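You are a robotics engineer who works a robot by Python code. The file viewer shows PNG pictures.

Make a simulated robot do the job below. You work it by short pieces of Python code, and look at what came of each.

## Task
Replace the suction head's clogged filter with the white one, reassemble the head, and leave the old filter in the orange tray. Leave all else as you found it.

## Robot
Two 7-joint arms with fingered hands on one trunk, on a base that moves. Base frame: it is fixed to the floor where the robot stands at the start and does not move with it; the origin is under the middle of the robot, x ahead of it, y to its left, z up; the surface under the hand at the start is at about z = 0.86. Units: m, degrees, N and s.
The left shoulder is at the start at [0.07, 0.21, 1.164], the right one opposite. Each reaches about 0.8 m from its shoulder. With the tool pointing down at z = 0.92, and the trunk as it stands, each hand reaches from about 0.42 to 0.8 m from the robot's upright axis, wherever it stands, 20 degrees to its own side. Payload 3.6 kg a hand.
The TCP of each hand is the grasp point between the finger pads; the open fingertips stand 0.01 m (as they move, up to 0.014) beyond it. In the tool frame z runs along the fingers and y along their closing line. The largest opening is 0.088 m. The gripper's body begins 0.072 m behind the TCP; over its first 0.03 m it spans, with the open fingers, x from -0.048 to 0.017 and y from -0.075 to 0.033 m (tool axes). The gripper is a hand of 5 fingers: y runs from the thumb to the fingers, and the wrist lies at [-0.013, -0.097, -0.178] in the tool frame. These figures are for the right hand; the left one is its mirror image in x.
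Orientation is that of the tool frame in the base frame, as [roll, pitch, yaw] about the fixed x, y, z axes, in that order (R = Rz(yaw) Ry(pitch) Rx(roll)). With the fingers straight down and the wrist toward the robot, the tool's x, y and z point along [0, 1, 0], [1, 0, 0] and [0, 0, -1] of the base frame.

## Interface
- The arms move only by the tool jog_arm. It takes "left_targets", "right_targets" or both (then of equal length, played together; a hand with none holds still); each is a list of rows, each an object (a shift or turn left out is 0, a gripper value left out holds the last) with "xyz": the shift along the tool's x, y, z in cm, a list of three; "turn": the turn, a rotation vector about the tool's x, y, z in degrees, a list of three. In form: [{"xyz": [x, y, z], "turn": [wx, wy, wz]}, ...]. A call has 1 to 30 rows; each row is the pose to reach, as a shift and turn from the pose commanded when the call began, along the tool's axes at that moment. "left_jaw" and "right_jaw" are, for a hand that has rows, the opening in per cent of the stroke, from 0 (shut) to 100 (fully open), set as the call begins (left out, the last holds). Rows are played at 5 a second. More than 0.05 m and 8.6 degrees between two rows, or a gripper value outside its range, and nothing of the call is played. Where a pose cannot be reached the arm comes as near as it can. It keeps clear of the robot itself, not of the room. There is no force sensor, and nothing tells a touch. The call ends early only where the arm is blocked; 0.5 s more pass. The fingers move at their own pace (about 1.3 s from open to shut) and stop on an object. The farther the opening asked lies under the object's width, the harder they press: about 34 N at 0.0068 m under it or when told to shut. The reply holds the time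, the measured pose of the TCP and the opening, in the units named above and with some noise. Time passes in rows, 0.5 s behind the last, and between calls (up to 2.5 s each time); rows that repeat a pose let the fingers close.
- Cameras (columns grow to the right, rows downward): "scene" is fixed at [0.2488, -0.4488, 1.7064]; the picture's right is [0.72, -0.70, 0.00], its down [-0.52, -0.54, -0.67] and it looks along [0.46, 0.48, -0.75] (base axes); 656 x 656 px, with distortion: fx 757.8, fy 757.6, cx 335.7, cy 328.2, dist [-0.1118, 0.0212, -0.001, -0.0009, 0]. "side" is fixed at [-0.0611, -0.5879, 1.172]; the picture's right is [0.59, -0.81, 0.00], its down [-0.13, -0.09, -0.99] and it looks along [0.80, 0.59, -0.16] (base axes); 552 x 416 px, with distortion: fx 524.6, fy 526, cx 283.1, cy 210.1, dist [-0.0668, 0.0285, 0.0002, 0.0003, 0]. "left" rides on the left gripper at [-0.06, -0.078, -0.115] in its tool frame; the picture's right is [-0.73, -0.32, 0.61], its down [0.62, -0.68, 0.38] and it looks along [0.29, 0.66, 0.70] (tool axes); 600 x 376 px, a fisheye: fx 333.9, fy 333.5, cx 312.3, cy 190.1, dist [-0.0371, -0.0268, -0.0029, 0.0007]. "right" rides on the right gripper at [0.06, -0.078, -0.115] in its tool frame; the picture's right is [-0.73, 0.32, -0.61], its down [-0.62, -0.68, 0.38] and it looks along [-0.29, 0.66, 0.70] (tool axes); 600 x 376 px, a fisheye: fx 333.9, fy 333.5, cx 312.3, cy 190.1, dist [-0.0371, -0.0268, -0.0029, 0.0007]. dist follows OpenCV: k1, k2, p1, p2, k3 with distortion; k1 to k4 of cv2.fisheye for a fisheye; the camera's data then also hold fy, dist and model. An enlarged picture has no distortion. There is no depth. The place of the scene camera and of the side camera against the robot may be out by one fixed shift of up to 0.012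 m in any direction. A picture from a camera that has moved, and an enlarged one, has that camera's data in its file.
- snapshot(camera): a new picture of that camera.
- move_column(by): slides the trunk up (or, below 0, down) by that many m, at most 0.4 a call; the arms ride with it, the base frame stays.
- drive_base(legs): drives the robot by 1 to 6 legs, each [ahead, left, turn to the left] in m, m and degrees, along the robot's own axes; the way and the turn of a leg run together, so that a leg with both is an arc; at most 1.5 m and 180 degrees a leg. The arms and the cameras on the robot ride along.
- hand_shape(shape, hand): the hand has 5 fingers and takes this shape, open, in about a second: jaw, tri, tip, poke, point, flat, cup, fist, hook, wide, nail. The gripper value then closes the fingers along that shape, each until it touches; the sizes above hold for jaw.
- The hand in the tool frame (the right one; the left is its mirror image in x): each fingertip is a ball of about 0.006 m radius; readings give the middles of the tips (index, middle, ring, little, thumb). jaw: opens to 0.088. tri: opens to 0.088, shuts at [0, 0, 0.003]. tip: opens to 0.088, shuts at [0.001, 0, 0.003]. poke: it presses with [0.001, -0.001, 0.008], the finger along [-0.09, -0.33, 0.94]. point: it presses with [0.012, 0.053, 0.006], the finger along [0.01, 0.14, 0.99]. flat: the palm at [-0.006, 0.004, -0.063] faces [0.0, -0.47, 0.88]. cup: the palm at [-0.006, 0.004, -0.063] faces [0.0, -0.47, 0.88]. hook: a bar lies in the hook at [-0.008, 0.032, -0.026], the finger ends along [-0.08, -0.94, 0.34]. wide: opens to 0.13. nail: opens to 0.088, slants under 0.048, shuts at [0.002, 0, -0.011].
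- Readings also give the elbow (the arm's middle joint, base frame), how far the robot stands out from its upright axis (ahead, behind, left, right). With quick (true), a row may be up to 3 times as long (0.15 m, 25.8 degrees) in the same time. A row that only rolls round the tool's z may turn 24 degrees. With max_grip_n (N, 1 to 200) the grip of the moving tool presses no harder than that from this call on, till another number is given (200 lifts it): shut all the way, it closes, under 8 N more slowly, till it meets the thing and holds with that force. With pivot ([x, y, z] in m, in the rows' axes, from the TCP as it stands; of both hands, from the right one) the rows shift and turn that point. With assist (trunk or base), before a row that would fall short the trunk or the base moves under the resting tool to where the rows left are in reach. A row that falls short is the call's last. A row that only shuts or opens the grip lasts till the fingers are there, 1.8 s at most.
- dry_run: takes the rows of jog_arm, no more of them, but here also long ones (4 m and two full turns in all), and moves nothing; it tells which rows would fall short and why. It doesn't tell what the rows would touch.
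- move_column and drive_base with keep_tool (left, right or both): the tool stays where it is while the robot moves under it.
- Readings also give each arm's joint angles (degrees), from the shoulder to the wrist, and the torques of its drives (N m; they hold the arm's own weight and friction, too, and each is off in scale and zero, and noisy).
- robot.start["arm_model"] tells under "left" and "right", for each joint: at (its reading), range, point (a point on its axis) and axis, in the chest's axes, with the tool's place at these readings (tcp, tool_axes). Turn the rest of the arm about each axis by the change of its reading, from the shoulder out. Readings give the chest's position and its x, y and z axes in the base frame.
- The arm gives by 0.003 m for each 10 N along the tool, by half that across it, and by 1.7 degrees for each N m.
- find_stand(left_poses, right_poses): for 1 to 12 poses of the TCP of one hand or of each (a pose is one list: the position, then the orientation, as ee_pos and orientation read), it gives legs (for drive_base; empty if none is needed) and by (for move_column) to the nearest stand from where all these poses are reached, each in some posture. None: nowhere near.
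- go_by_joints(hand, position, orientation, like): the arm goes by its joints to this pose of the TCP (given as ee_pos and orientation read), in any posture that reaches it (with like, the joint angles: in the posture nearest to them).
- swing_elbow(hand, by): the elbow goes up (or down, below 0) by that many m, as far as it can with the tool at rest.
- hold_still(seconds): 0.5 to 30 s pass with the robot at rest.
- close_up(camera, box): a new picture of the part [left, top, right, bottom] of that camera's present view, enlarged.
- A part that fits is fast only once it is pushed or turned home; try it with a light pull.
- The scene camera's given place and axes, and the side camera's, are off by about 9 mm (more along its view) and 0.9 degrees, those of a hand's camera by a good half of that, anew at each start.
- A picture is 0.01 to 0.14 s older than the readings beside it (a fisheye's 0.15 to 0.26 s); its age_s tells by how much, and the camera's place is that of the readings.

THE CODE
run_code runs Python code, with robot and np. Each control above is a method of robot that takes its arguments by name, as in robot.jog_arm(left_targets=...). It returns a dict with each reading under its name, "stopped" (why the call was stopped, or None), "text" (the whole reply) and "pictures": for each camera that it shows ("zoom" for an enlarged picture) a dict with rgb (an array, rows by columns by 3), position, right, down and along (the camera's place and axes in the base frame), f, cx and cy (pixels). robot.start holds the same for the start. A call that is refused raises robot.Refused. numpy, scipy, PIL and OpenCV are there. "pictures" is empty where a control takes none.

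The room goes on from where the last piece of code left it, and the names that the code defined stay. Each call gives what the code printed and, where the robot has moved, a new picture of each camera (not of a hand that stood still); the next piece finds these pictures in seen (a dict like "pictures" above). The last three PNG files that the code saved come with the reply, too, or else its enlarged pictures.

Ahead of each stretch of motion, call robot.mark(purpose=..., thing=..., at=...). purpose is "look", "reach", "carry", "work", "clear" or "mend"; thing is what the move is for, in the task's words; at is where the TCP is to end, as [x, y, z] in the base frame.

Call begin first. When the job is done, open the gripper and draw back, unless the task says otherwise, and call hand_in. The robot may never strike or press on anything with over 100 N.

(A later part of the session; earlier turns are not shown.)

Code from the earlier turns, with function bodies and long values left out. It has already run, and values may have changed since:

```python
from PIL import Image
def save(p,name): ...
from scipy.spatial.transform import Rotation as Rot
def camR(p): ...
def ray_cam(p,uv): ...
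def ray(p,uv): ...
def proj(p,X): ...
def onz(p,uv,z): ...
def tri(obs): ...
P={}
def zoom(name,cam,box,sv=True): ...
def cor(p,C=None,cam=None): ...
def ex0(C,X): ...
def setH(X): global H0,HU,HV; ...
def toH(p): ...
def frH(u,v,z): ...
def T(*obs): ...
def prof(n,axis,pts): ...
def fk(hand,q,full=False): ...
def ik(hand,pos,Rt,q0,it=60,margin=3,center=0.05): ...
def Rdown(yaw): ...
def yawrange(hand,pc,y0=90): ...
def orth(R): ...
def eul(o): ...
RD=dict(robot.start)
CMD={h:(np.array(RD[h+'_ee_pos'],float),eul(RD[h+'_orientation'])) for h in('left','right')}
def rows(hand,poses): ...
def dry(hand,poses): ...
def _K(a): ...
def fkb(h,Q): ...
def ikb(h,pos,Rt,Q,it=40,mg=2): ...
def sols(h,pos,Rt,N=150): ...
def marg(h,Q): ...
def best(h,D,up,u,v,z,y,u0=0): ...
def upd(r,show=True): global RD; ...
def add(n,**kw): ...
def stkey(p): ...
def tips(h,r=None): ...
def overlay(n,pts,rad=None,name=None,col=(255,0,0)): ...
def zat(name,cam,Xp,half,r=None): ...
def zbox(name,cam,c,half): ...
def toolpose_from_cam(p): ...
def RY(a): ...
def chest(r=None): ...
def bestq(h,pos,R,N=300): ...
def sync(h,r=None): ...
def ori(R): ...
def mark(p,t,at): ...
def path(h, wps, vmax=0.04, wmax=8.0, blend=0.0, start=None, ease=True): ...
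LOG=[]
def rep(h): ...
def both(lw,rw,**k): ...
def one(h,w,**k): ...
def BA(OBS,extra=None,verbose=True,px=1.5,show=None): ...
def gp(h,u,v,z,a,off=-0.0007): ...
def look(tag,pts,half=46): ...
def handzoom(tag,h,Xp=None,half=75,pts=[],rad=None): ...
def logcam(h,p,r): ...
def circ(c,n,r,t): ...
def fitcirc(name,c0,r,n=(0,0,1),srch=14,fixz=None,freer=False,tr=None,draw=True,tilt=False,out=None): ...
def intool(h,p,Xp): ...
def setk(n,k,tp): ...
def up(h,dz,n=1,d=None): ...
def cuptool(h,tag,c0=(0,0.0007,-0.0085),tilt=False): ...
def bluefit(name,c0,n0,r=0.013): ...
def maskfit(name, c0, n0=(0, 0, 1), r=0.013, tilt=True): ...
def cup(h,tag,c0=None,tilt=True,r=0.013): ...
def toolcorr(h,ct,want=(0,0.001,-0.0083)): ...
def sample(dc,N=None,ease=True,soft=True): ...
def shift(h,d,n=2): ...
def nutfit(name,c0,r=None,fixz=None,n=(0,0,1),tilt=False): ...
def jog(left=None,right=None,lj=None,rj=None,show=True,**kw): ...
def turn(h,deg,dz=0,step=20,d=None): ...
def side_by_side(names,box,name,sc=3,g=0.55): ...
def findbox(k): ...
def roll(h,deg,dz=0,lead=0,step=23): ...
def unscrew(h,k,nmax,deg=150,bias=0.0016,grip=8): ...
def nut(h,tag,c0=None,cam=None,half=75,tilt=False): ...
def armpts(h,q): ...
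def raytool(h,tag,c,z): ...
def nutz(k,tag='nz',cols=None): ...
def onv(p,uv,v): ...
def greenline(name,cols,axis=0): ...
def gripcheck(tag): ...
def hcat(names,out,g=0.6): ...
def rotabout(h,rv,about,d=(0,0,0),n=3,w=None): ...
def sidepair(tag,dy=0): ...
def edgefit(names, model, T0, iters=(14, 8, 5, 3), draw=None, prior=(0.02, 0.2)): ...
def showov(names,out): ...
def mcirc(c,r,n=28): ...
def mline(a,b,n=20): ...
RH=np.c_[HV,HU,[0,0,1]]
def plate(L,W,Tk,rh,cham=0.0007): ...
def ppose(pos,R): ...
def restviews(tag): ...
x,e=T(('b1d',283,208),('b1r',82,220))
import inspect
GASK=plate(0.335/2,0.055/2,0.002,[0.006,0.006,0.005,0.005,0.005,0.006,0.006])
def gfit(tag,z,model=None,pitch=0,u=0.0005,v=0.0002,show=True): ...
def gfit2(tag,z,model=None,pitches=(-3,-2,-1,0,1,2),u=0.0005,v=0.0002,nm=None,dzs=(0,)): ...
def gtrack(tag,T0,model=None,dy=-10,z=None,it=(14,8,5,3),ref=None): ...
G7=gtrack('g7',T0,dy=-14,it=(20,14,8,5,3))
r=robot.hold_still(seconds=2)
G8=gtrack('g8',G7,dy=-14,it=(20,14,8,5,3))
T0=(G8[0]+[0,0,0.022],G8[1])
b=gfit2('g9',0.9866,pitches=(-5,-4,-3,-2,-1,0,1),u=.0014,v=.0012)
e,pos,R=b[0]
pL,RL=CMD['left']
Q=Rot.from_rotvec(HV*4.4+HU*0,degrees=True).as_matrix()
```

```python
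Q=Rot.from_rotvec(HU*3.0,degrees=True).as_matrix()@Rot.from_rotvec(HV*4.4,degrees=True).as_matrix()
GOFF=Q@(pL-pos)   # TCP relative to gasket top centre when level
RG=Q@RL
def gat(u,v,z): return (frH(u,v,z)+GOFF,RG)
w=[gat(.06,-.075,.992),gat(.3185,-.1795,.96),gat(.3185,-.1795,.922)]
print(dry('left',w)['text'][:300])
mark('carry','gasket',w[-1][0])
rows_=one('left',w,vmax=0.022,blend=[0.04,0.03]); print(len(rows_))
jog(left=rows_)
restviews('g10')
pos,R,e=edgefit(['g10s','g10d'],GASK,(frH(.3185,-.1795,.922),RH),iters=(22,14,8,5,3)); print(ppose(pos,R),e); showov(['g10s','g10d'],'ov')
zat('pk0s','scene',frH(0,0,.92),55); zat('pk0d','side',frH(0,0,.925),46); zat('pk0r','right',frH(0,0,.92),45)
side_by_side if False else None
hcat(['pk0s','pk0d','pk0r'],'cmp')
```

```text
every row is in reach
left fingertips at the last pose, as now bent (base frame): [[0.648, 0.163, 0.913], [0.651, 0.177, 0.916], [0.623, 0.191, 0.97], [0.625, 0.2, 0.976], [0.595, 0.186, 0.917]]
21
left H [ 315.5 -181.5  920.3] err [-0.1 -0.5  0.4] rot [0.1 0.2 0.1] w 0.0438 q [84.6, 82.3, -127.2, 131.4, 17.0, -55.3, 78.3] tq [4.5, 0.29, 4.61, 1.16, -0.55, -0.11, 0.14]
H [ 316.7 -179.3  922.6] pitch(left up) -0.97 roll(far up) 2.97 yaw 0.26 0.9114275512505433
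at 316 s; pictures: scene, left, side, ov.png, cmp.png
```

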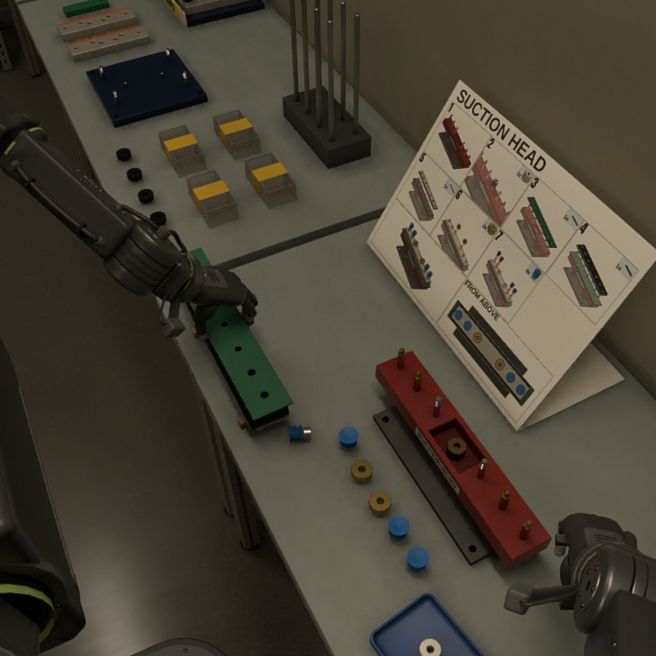

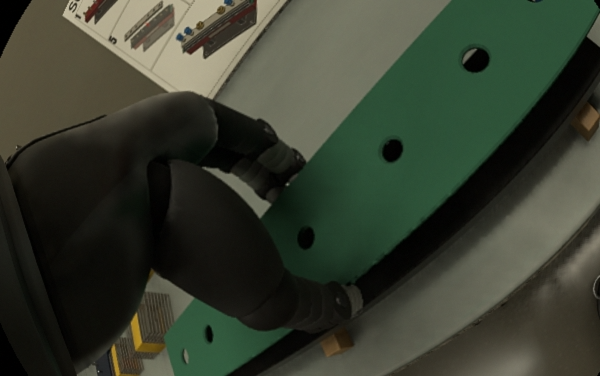

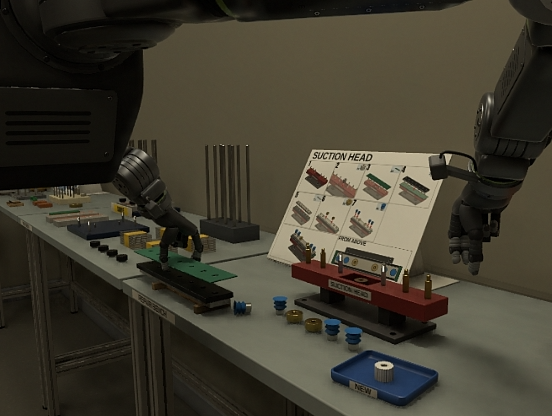

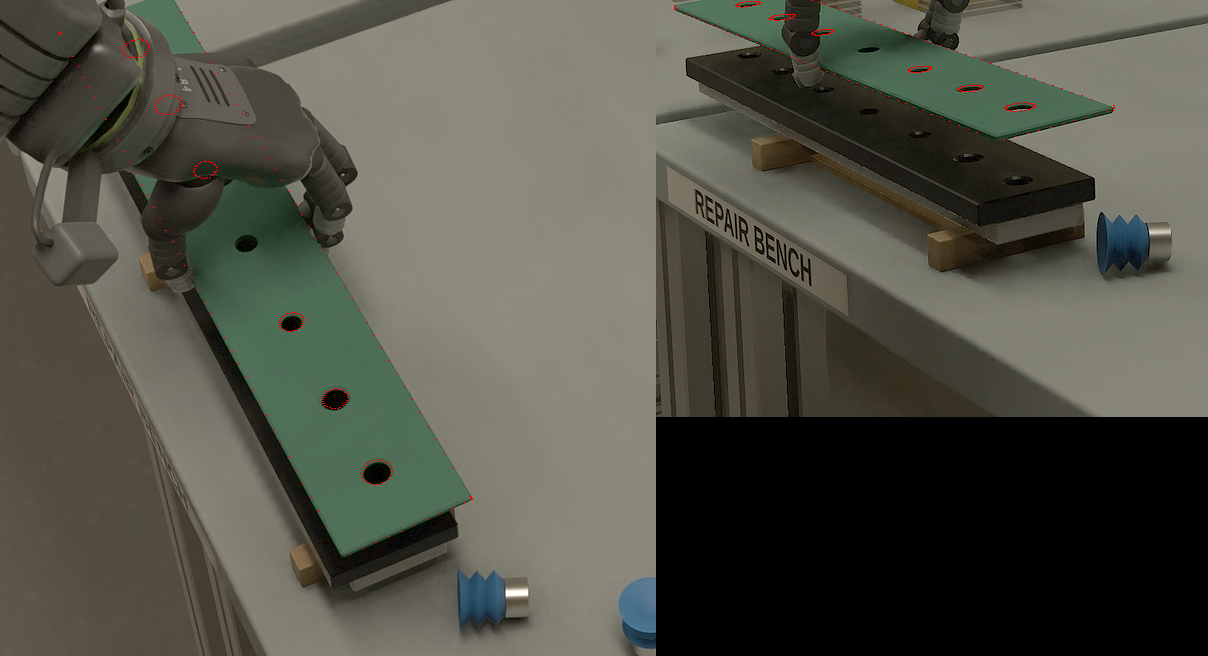

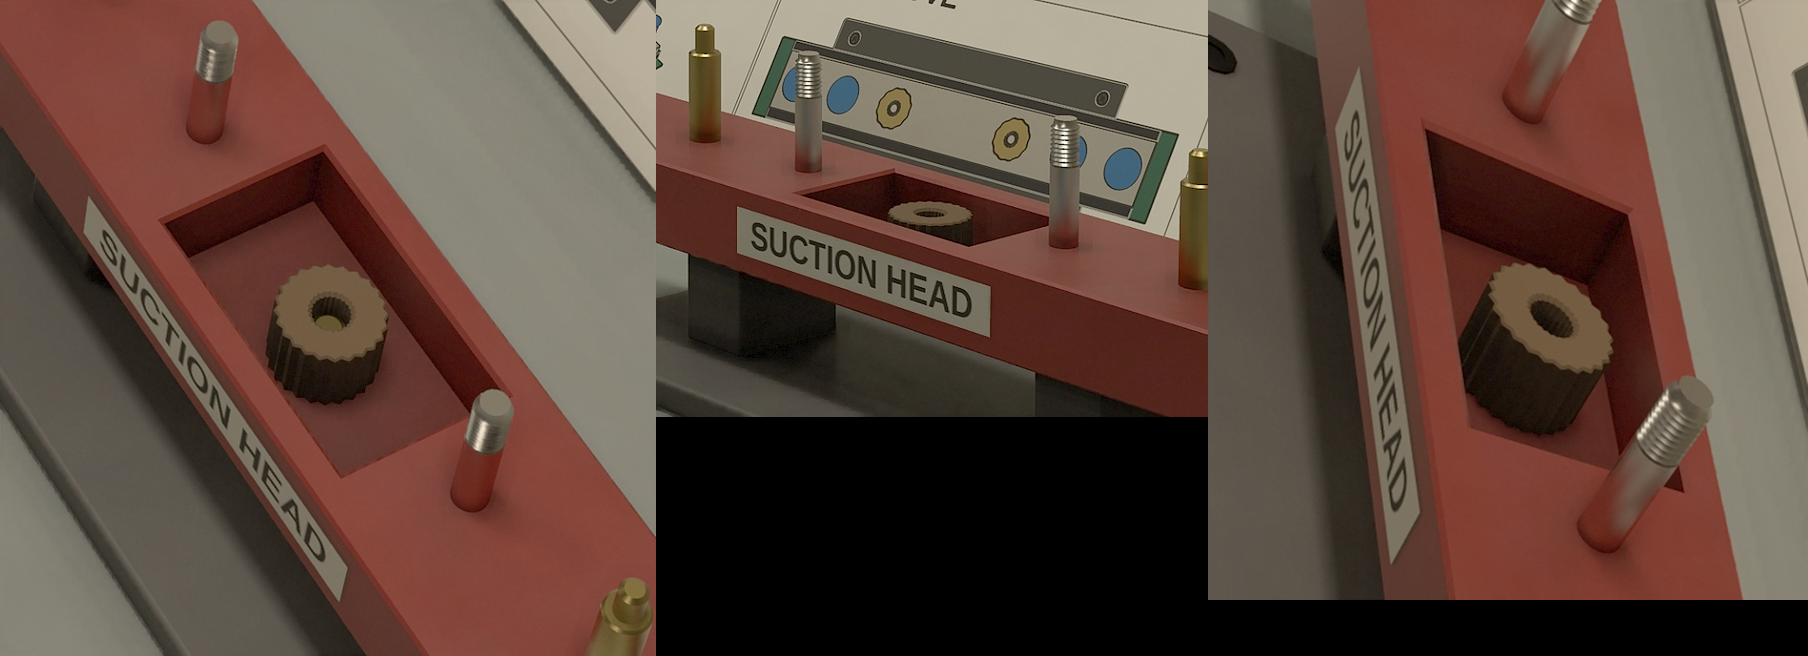

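```python
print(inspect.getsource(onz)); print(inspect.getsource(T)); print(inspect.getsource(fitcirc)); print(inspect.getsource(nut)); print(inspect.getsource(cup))
for uv in [(160,219),(325,146),(513,395),(343,477)]:
    print((toH(onz(cor(P['pk0s']),*uv,0.9264))*1000).round(1))
for uv in [(215,119),(426,209),(478,493),(262,429)]:
    print('r',(toH(onz(cor(P['pk0r']),*uv,0.9264))*1000).round(1))
x=T(('pk0s',331,312),('pk0d',274,214),('pk0r',343,318)); print(x)
x=T(('pk0s',219,35),('pk0d',152,54)); print(x)
x=T(('pk0s',493,404),('pk0d',410,118),('pk0r',487,391)); print(x)
```

```text
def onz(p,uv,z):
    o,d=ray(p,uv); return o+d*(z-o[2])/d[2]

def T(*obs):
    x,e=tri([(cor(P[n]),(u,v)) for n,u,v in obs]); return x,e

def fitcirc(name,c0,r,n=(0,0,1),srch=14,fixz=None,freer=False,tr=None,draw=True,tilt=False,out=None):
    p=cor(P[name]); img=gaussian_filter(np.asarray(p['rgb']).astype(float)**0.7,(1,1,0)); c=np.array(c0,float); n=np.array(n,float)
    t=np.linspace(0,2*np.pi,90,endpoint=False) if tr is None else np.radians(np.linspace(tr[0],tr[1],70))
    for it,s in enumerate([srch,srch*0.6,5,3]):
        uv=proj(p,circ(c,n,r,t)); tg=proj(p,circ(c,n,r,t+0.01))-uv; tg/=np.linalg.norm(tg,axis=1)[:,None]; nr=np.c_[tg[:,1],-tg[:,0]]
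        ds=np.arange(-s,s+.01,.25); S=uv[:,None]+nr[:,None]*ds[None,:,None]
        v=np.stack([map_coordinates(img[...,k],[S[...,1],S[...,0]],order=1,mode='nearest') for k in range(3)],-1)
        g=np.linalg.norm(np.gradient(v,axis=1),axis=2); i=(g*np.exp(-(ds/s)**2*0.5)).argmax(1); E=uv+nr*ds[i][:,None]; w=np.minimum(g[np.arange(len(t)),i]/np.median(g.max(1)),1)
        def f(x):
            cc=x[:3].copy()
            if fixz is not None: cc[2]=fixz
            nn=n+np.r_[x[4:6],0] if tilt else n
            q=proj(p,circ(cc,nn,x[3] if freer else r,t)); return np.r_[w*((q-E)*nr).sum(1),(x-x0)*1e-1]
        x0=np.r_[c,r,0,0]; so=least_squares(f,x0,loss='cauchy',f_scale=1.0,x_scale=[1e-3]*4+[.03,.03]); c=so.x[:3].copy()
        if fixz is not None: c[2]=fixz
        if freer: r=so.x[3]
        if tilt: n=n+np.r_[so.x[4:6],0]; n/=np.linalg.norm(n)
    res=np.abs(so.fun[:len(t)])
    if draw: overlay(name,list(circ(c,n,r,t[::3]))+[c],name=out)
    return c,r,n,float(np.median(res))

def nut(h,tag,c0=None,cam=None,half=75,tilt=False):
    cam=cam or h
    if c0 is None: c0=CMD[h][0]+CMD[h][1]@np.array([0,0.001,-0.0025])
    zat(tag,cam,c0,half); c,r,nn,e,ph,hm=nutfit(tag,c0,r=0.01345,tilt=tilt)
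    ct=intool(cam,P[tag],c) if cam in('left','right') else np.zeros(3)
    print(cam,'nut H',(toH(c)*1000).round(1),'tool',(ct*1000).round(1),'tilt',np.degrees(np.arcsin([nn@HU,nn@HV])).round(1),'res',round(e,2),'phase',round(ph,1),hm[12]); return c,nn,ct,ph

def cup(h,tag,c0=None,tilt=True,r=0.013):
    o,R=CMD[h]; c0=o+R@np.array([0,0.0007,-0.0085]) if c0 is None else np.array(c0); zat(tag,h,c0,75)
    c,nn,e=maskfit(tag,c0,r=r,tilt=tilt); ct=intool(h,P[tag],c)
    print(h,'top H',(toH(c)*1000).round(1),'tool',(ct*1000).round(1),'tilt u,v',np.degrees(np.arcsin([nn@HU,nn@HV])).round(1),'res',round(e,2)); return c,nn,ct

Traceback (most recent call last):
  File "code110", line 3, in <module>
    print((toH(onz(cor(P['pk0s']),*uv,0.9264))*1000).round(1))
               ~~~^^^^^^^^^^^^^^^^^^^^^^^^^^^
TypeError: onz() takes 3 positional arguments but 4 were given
at 316 s; pictures: none, as the robot has not moved
```

```python
for uv in [(160,219),(325,146),(513,395),(343,477)]:
    print((toH(onz(cor(P['pk0s']),uv,0.9264))*1000).round(1))
for uv in [(215,119),(426,209),(478,493),(262,429)]:
    print('r',(toH(onz(cor(P['pk0r']),uv,0.9264))*1000).round(1))
for o in [(('pk0s',331,312),('pk0d',274,214),('pk0r',343,318)),(('pk0s',331,312),('pk0d',274,214)),(('pk0s',219,35),('pk0d',152,54)),(('pk0s',493,404),('pk0d',410,118),('pk0r',487,391)),(('pk0s',313,201),('pk0r',383,286))]:
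    x,e=T(*o); print((toH(x)*1000).round(1),e)
for a in (90,75,60):
    g=gp('right',0,0,0.92,a); print(a,bestq('right',*g))
```

```text
[ 34.6 -20.5 926.4]
[ 34.4  20.7 926.4]
[-35.   21.2 926.4]
[-35.2 -20.3 926.4]
r [ 37.5 -19.7 926.4]
r [ 37.7  22.1 926.4]
r [-32.8  20.8 926.4]
r [-33.2 -19.6 926.4]
[  0.5   0.3 923.9] [0.00048737390719657235, 0.0007388866818056637, 0.0011569345351305047]
[  0.4   0.5 923.1] [2.8421175659276426e-05, 2.8421175659228304e-05]
[ 49.8  -0.4 960.9] [5.457635859771928e-05, 5.45763585978067e-05]
[-50.   -0.2 962. ] [0.000602468435753893, 0.0007778645867935511, 0.0012690660766779731]
[ 32.   19.  910.1] [0.0004746080526547123, 0.00047460805265463814]
90 (array([  77.9862,   14.0139, -107.4351,   59.5919,  126.2884,  -43.8463,  -64.6679]), np.float64(37.01390213213871))
75 (array([ 73.1532,  19.1377, -98.3505,  69.4773, 100.7425, -38.6782, -35.0031]), np.float64(42.13770293759697))
60 (array([  74.1299,   21.1599, -100.8626,   77.0717,   79.8865,  -33.7805,   -1.968 ]), np.float64(44.15992746697286))
at 316 s; pictures: none, as the robot has not moved
```

```python
zat('tr0s','scene',frH(-.358,.130,.88),70); zat('tr0d','side',frH(-.358,.130,.88),60)
print(proj(cor(dict(seen['scene'],cam='scene')),frH(-.358,.130,.88)),proj(cor(dict(seen['side'],cam='side')),frH(-.358,.130,.88)))
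for (u,v) in [(-.358,.130),(-.345,.112),(-.335,.10)]:
    for a in (90,60,30,0,-20):
        g=gp('right',u,v,0.885,a); 
        t=dry('right',[gp('right',u,v,0.96,a),g])['text'].split('\n')[0]
        print(u,v,a,t[:200])
print(RD['chest position'],RD['trunk travel left (down, up)'])
print(HU,HV,frH(-.358,.130,.88))
```

```text
[[725.9934 664.0847]] [[619.7648 350.2847]]
-0.358 0.13 90 right hand would fall short: row 1, 2 (row 1: the arm is stretched; short by 0.071 m and 13.0 degrees; no clear posture reaches the last pose from here; it does with the base 0.2 m ahead and 0.0 to th
-0.358 0.13 60 right hand would fall short: row 1, 2 (row 1: the arm is stretched; short by 0.038 m and 2.0 degrees; no clear posture reaches the last pose from here; it does with the base 0.1 m ahead and 0.0 to the
-0.358 0.13 30 right hand would fall short: row 2 (row 2: the arm is stretched; short by 0.037 m and 0.0 degrees; the last pose is in reach with the trunk moved by -0.05 m; with assist the robot looks for a place fr
-0.358 0.13 0 every row is in reach
-0.358 0.13 -20 every row is in reach
-0.345 0.112 90 right hand would fall short: row 1, 2 (row 1: joint 6 at its end (1 is at the shoulder); short by 0.053 m and 11.0 degrees; no clear posture reaches the last pose from here; it does with the base 0.2 
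-0.345 0.112 60 right hand would fall short: row 1, 2 (row 1: the arm is stretched; short by 0.017 m and 1.0 degrees; the last pose is in reach with the trunk moved by -0.2 m; with assist the robot looks for a place 
-0.345 0.112 30 every row is in reach
-0.345 0.112 0 every row is in reach
-0.345 0.112 -20 every row is in reach
-0.335 0.1 90 right hand would fall short: row 1, 2 (row 1: joint 6 at its end (1 is at the shoulder); short by 0.041 m and 9.0 degrees; no clear posture reaches the last pose from here; it does with the base 0.1 m
-0.335 0.1 60 right hand would fall short: row 1, 2 (row 1: the arm is stretched; short by 0.003 m and 0.0 degrees; the last pose is in reach with the trunk moved by -0.1 m; with assist the robot looks for a place 
-0.335 0.1 30 every row is in reach
-0.335 0.1 0 every row is in reach
-0.335 0.1 -20 every row is in reach
[0.1748, -0.0366, 1.2852] [-0.821, 0.119]
[0.2772 0.9608 0.    ] [ 0.9608 -0.2772  0.    ] [ 0.7354 -0.5566  0.88  ]
at 316 s; pictures: scene, side, 625_zoom.png, 627_zoom.png
```

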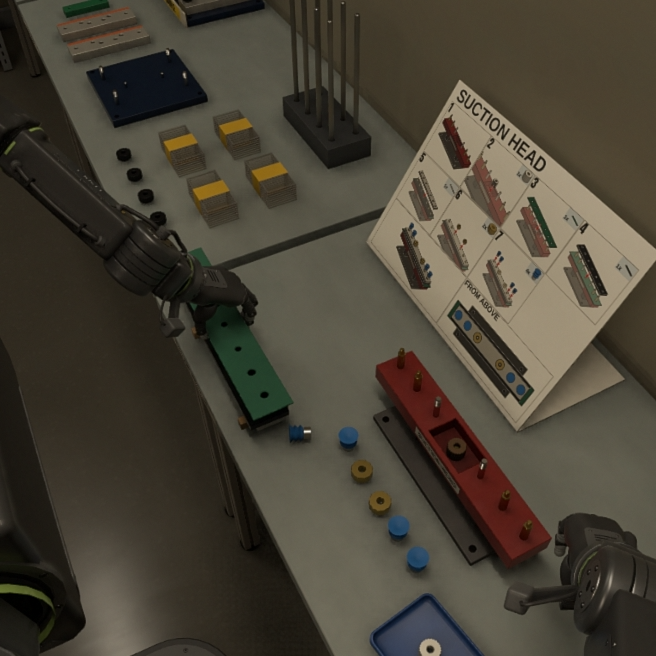

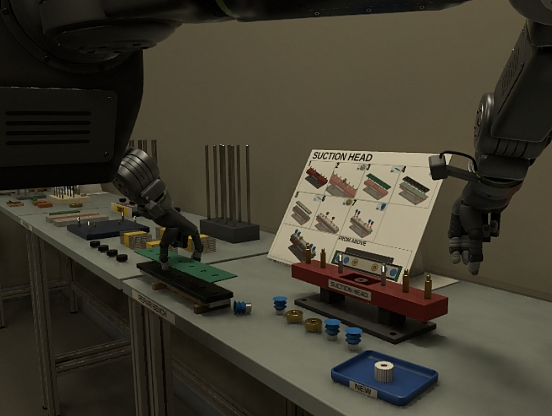

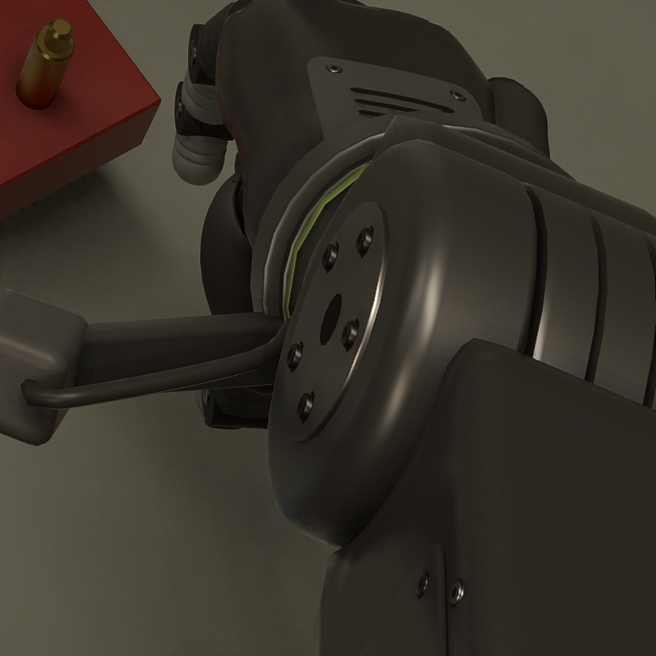

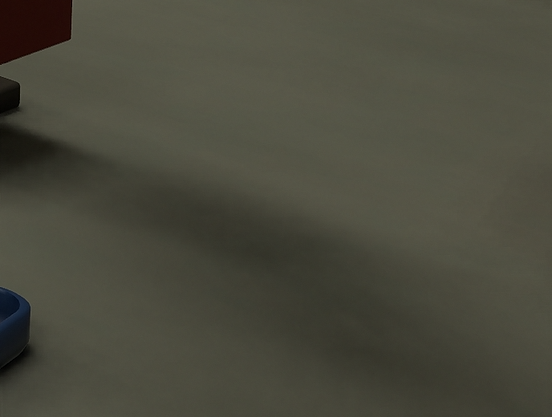

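```python
g=gp('right',0,0,0.965,90)
mark('reach','old filter',gp('right',0,0,0.921,90)[0])
w=[gp('right',-0.03,0,1.0,86),gp('right',0,0,0.995,90),gp('right',0,0,0.955,90)]
print(dry('right',w)['text'][:200])
jog(right=one('right',w,vmax=0.035,blend=[0.02,0.02]),rj=35)
print([(toH(x)*1000).round(1) for x in tips('right')])
zat('f1d','side',frH(0,0,.95),46); overlay('f1d',tips('right')[[0,1,4]],0.006)
zat('f1r','right',frH(0,0,.935),90); zat('f1l','left',frH(0,0,.95),60)
hcat(['f1d','f1r','f1l'],'cmp')
```

```text
every row is in reach
right fingertips at the last pose, as now bent (base frame): [[0.71, -0.149, 0.951], [0.724, -0.153, 0.952], [0.728, -0.189, 1.002], [0.737, -0.191, 1.007], [0.702, -0.204, 0.953
right H [ -2.   -0.4 954.4] err [-1.3 -0.4 -0.6] rot [-0.   0.3 -0.1] w 0.031 q [78.5, 17.3, -100.2, 65.2, 117.3, -48.2, -57.1] tq [20.07, 0.04, 5.27, 0.45, 0.29, 0.09, 0.03]
[array([ 19.5,  -7.5, 950. ]), array([ 19. ,   6. , 951.6]), array([  -7.6,   20.6, 1001.4]), array([  -8.2,   29.5, 1006. ]), array([-23.8,  -0.1, 952. ])]
at 319 s; pictures: scene, right, side, f1d.png, cmp.png
```

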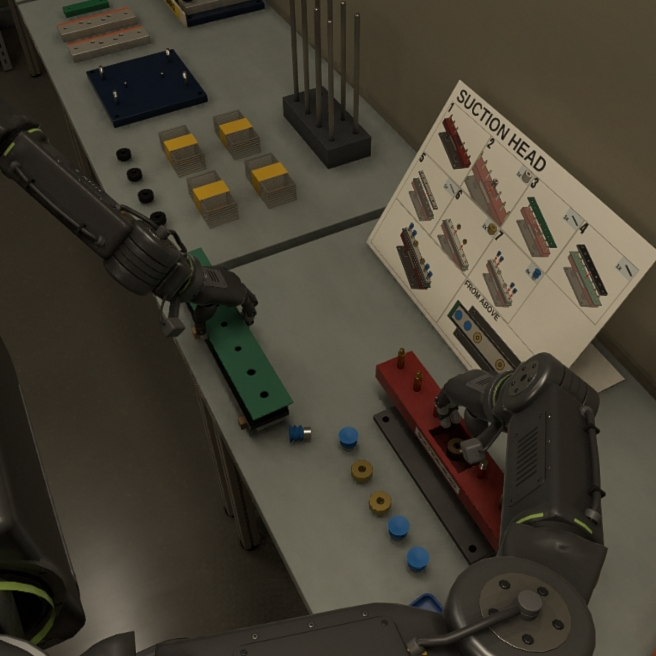

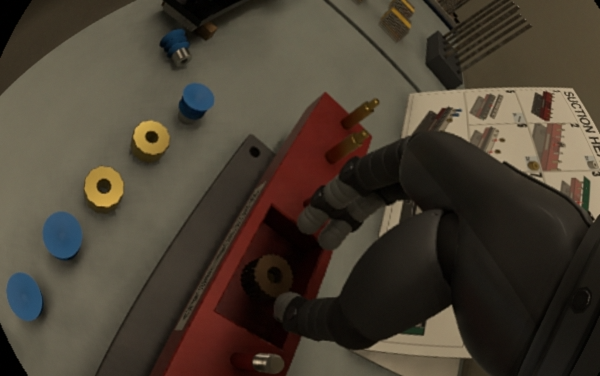

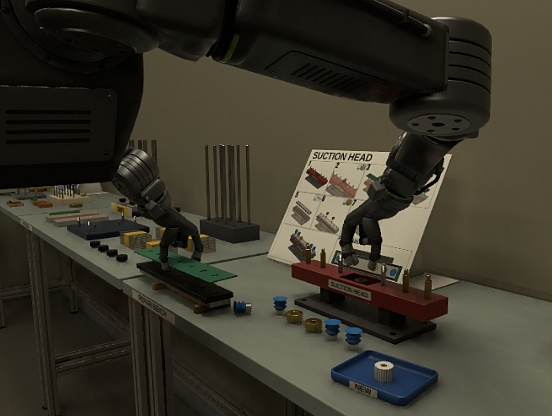

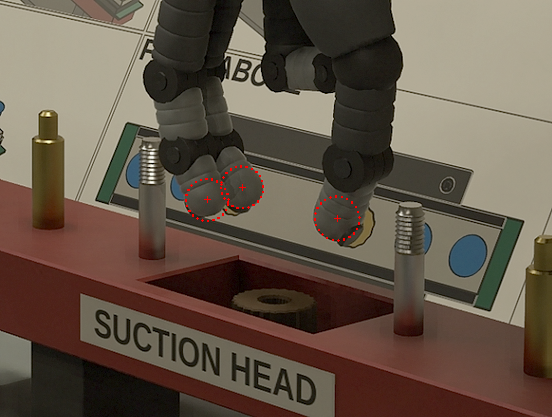

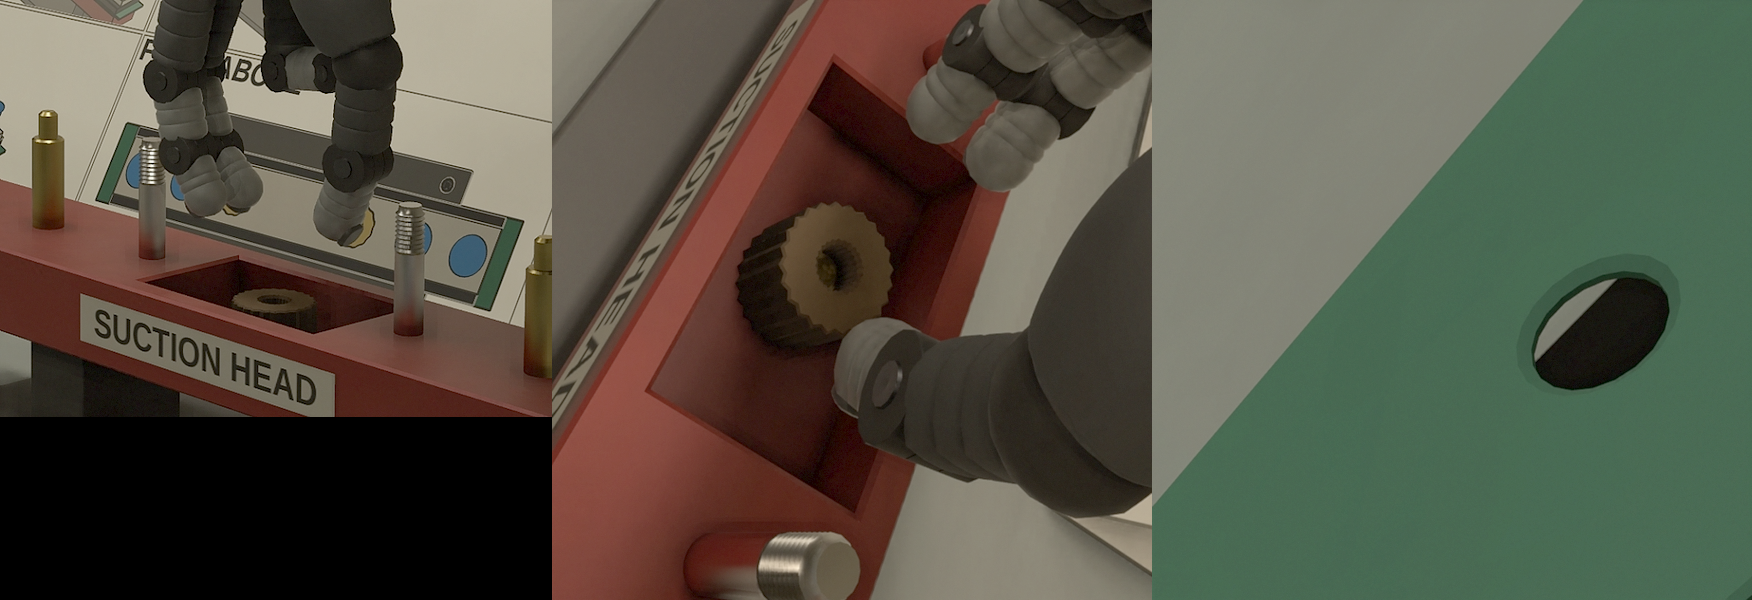

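```python
p=cor(P['f1d'])
for nm,uv,v in [('DIP',(174,156),-.0145),('PIP',(160,79),-.0155),('thIP',(343,167),-.008),('idx',(205,197),-.0075),('thumb',(338,218),0)]:
    print(nm,(toH(onv(p,uv,v))*1000).round(1))
c,r,nn,e=fitcirc('f1r',frH(0,0,.9235),0.012,srch=12,fixz=0.9235,freer=True); print(toH(c),r,e,intool('right',P['f1r'],c))
c2,r2,nn,e=fitcirc('pk0s',frH(0,0,.9235),0.012,srch=12,fixz=0.9235,freer=True); print(toH(c2),r2,e)
for uv in [(281,57),(93,390),(305,514)]:
    print((toH(onz(cor(P['f1r']),uv,0.9264))*1000).round(1))
```

```text
DIP [ 25.8 -14.5 962.8]
PIP [ 30.7 -15.5 984.5]
thIP [-32.9  -8.  969.5]
idx [ 20.3  -7.5 950.7]
thumb [-23.9  -0.  952.2]
[ 0.0018 -0.0003  0.9235] 0.011536234942603201 0.6878907374684435 [-0.0004  0.0025  0.0326]
[0.     0.0003 0.9235] 0.01153966716032052 0.4948442030910779
[ 35.8 -21.2 926.4]
[-33.7 -21.3 926.4]
[-32.9  19.8 926.4]
at 319 s; pictures: f1r.png, pk0s.png
```

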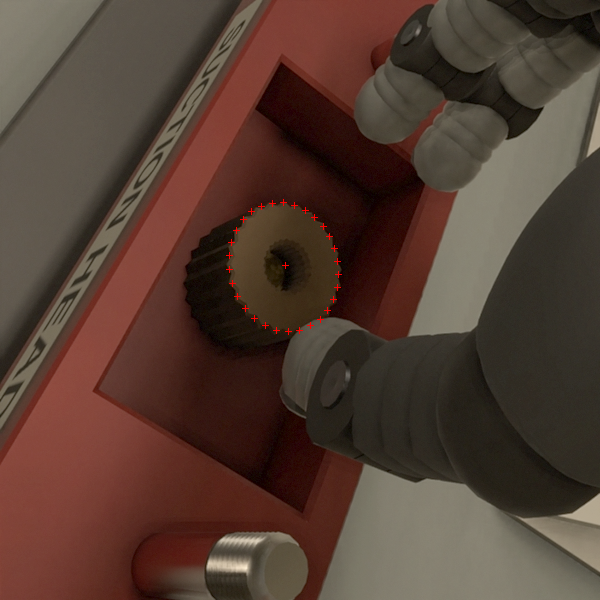

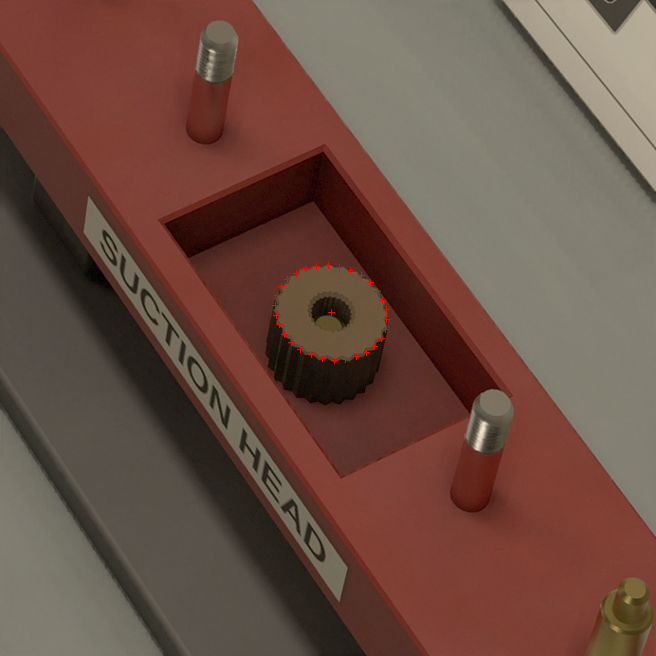

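```python
p0,R0=CMD['right']; d=R0@np.array([-0.0003,0.0016,0])
w=[(p0+d+[0,0,-0.012],R0),(p0+d+[0,0,-0.0352],R0)]
jog(right=one('right',w,vmax=0.012,blend=0.004))
def filt(tag,c0=None,h='right',tilt=False,r=0.01155):
    o,R=CMD[h]; c0=o+R@np.array([0,0.001,-0.004]) if c0 is None else np.array(c0); zat(tag,h,c0,75)
    c,nn,e=maskfit(tag,c0,r=r,tilt=tilt); ct=intool(h,P[tag],c)
    print(h,'top H',(toH(c)*1000).round(1),'tool',(ct*1000).round(1),'tilt u,v',np.degrees(np.arcsin([nn@HU,nn@HV])).round(1),'res',round(e,2)); return c,nn,ct
c,nn,ct=filt('f2r'); print([(toH(x)*1000).round(1) for x in tips('right')[[0,1,4]]])
zat('f2d','side',frH(0,0,.935),46); overlay('f2d',tips('right')[[0,1,4]],0.006)
```

```text
right H [ -0.3   0.8 925.1] err [-1.2  0.5  5.3] rot [ 0.7 -0.1 -0.2] w 0.0312 q [74.9, 15.1, -100.2, 60.1, 118.7, -46.7, -61.6] tq [11.16, -1.8, 0.79, 0.86, -0.43, -0.4, -0.09]
right top H [ -0.5  -2.1 924. ] tool [ 1.  -1.   2.2] tilt u,v [0. 0.] res 0.9
[array([ 21.2,  -6.2, 921. ]), array([ 20.8,   9.1, 921.9]), array([-22. ,   1. , 922.4])]
at 320 s; pictures: scene, right, side, f2r.png, f2d.png
```

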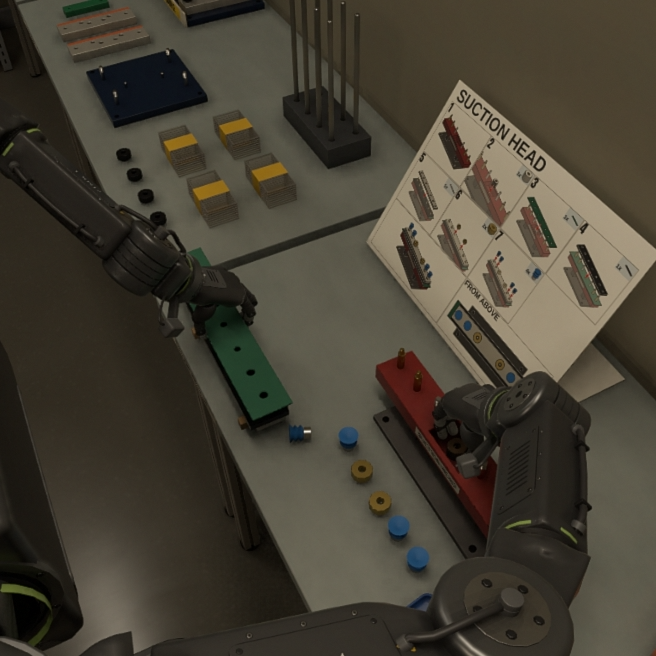

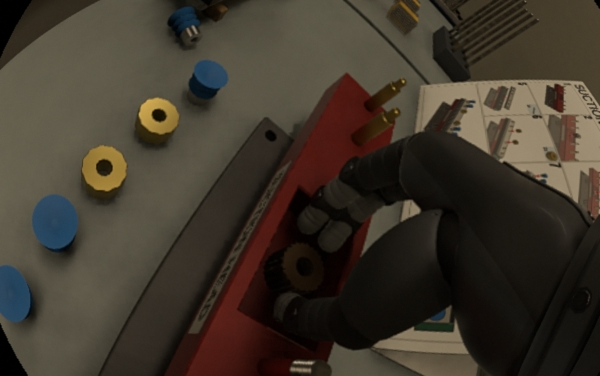

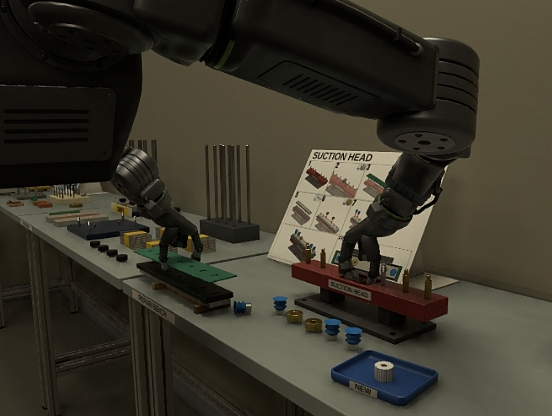

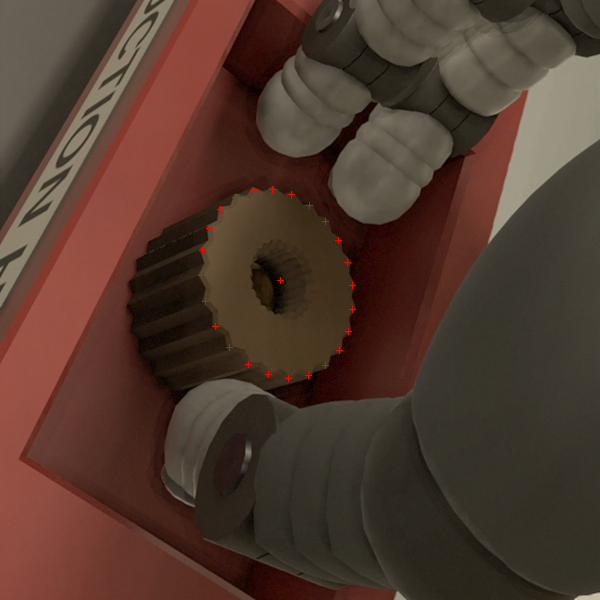

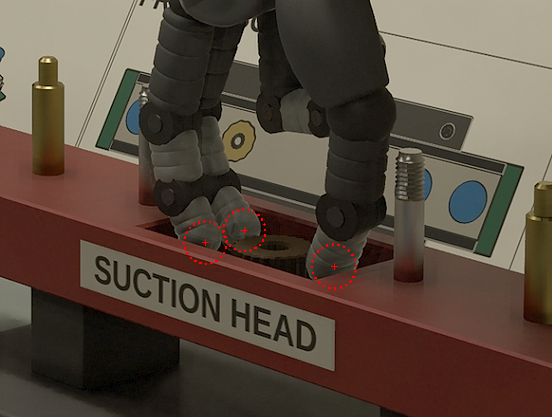

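```python
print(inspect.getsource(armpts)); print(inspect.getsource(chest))
zat('f3s','scene',frH(0,0,.94),55)
zat('f3r','right',frH(-.04,0,.955),90)
zat('f3q','right',frH(.035,0,.945),70)
hcat(['f3s','f3r','f3q'],'cmp')
zoom('f3d','side',[325,225,405,285],sv=True)
print(LOG[-1])
```

```text
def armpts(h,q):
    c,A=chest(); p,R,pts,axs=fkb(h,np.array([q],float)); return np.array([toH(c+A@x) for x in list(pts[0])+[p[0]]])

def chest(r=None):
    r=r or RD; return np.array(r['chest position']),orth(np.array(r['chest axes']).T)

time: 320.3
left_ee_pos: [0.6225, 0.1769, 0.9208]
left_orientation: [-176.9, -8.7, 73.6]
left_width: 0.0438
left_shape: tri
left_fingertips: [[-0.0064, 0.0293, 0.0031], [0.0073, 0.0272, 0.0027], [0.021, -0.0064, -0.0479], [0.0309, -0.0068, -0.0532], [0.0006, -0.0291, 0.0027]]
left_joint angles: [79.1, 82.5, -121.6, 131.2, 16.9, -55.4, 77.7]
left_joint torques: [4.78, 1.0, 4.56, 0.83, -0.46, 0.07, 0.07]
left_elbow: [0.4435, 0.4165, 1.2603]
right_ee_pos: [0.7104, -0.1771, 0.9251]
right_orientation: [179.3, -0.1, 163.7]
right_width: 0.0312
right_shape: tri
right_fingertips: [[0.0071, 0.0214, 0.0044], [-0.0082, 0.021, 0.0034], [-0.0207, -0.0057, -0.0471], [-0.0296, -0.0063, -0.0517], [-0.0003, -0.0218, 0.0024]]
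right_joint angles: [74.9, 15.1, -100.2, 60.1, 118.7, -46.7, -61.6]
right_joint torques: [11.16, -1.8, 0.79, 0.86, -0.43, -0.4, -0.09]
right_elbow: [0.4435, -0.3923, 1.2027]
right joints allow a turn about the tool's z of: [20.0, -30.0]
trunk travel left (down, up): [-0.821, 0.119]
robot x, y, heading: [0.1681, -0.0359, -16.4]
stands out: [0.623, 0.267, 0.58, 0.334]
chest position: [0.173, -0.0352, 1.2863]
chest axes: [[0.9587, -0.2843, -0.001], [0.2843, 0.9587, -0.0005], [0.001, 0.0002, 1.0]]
at 320 s; pictures: cmp.png, f3d.png
```

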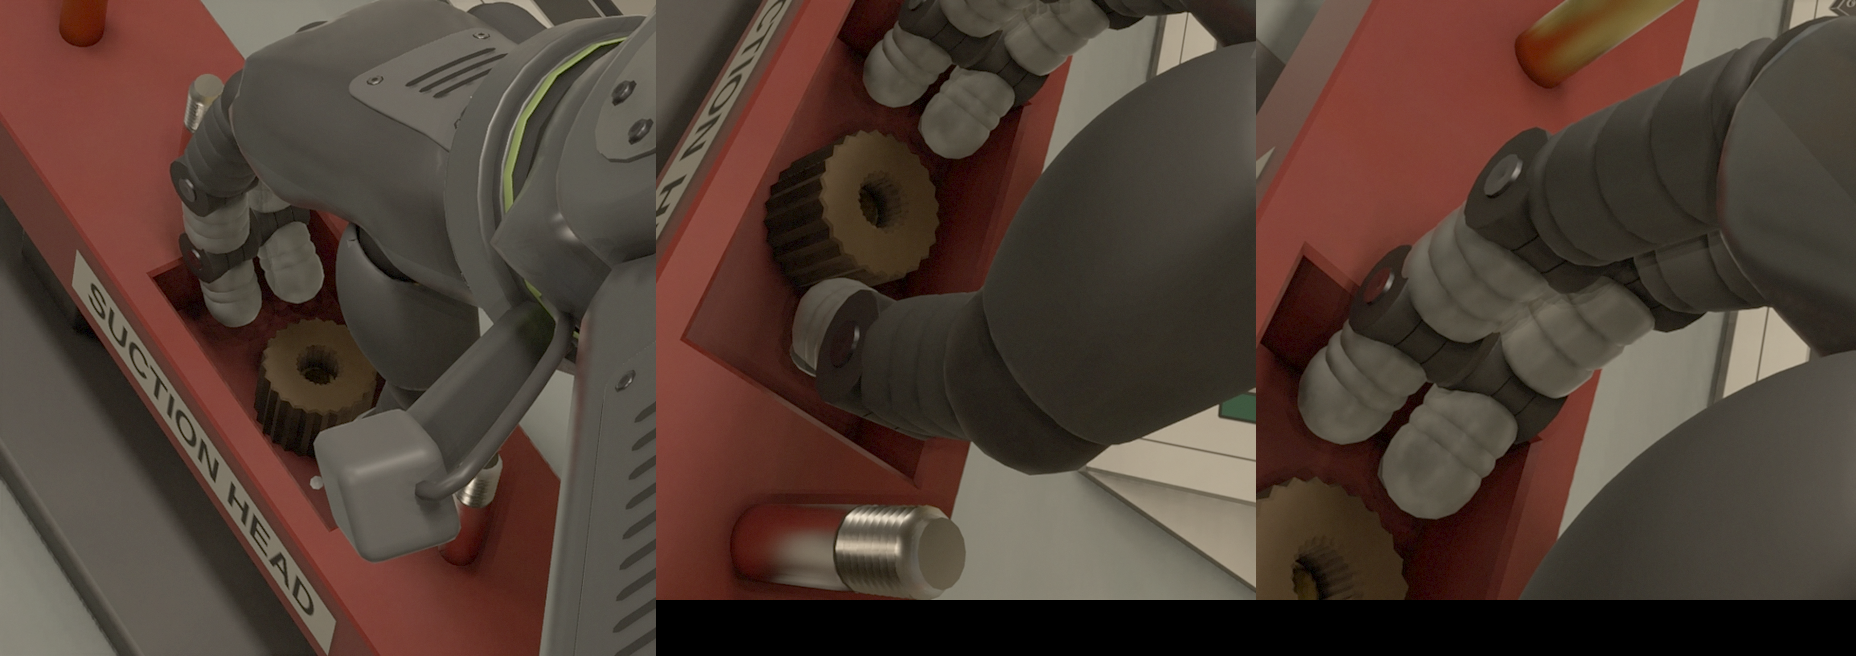

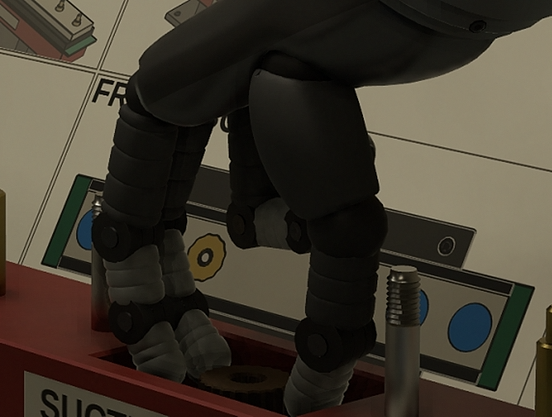

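```python
def tqs(h,n=12):
    out=[]
    for i in range(n):
        r=robot.close_up(camera='side',box=[0,0,100,75]); 
        if h+'_joint torques' in r: out.append(r[h+'_joint torques'])
    return np.array(out)
r=robot.snapshot(camera='side'); print([k for k in r])
c,A=chest(); q=np.array(RD['right_joint angles'],float)
p,R,pts,axs=fkb('right',np.array([q])); pts=np.array([c+A@x for x in pts[0]]); axs=np.array([A@x for x in axs[0]]); tcp=c+A@p[0]
print([(toH(x)*1000).round(0) for x in pts],(toH(tcp)*1000).round(1))
J=np.array([np.r_[np.cross(a,tcp-x),a] for a,x in zip(axs,pts)])
dt=np.array([11.16,-1.8,0.79,0.86,-0.43,-0.4,-0.09])-np.array([20.07,0.04,5.27,0.45,0.29,0.09,0.03])
Wt=np.diag([1/.6,1/.6,1/.4,1/.4,1/.1,1/.1,1/.06])
wr=np.linalg.lstsq(Wt@J,-Wt@dt,rcond=None)[0]; F,M=wr[:3],wr[3:]
print('F H',np.round([F@HU,F@HV,F[2]],1),'M',np.round([M@HU,M@HV,M[2]],2),'res',(J@wr+dt).round(2))
r0=np.cross(F,M)/(F@F); print('line pt',(toH(tcp+r0)*1000).round(0))
F2=np.linalg.lstsq(Wt@J[:,:3],-Wt@dt,rcond=None)[0]; print(np.round([F2@HU,F2@HV,F2[2]],1),(J[:,:3]@F2+dt).round(2))
```

```text
['stopped', 'text', 'taken', 'pictures']
[array([-155., -488., 1287.]), array([-223., -489., 1287.]), array([-247., -403., 1264.]), array([-277., -197., 1203.]), array([-234., -117., 1169.]), array([ -97.,   11., 1104.]), array([ -64.,   11., 1060.])] [  1.7  -0.9 926.8]
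F H [-5.3 -1.4 17.5] M [-0.41  0.17 -0.32] res [-0.5   0.09  0.45 -0.   -0.03 -0.01  0.  ]
line pt [  9.  26. 931.]
[-4.   0.8 16.9] [-0.37 -0.39  0.54 -0.06 -0.05 -0.05 -0.06]
at 320 s; pictures: none, as the robot has not moved
```

```python
def onu(p,uv,u):
    o,d=ray(p,uv); t=(u-(o-H0)@HU)/(d@HU); return o+d*t
p=cor(P['pk0s'])
print('floor corner',(toH(onv(p,(313,201),.020))*1000).round(1),(toH(onu(p,(313,201),.034))*1000).round(1))
print('floor/left wall',(toH(onu(p,(190,258),.034))*1000).round(1))
p=cor(P['f1r']); print('f1r floor/left wall',(toH(onu(p,(258,108),.035))*1000).round(1),(toH(onu(p,(372,192),.035))*1000).round(1))
pts=[]
for z in (0.9235,0.9145,0.9055):
    pts+=list(circ(frH(0,0.0003,z),np.array([0,0,1.]),0.012,np.linspace(0,2*np.pi,24,endpoint=False)))
overlay('pk0s',pts,name='o1')
for nm in ['pk0s','f3r']:
    im=Image.fromarray(np.asarray(P[nm]['rgb']).astype('uint8')).point(lambda a:int(255*min(1,a/110)**0.7)); im.resize((900,900),Image.LANCZOS).save(nm+'_b.png')
```

```text
floor corner [ 33.7  20.  906.9] [ 34.   20.3 906.3]
floor/left wall [ 34.  -11.  905.7]
f1r floor/left wall [ 35.  -14.9 908.3] [ 35.   16.9 909.4]
at 320 s; pictures: o1.png, pk0s_b.png, f3r_b.png
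```

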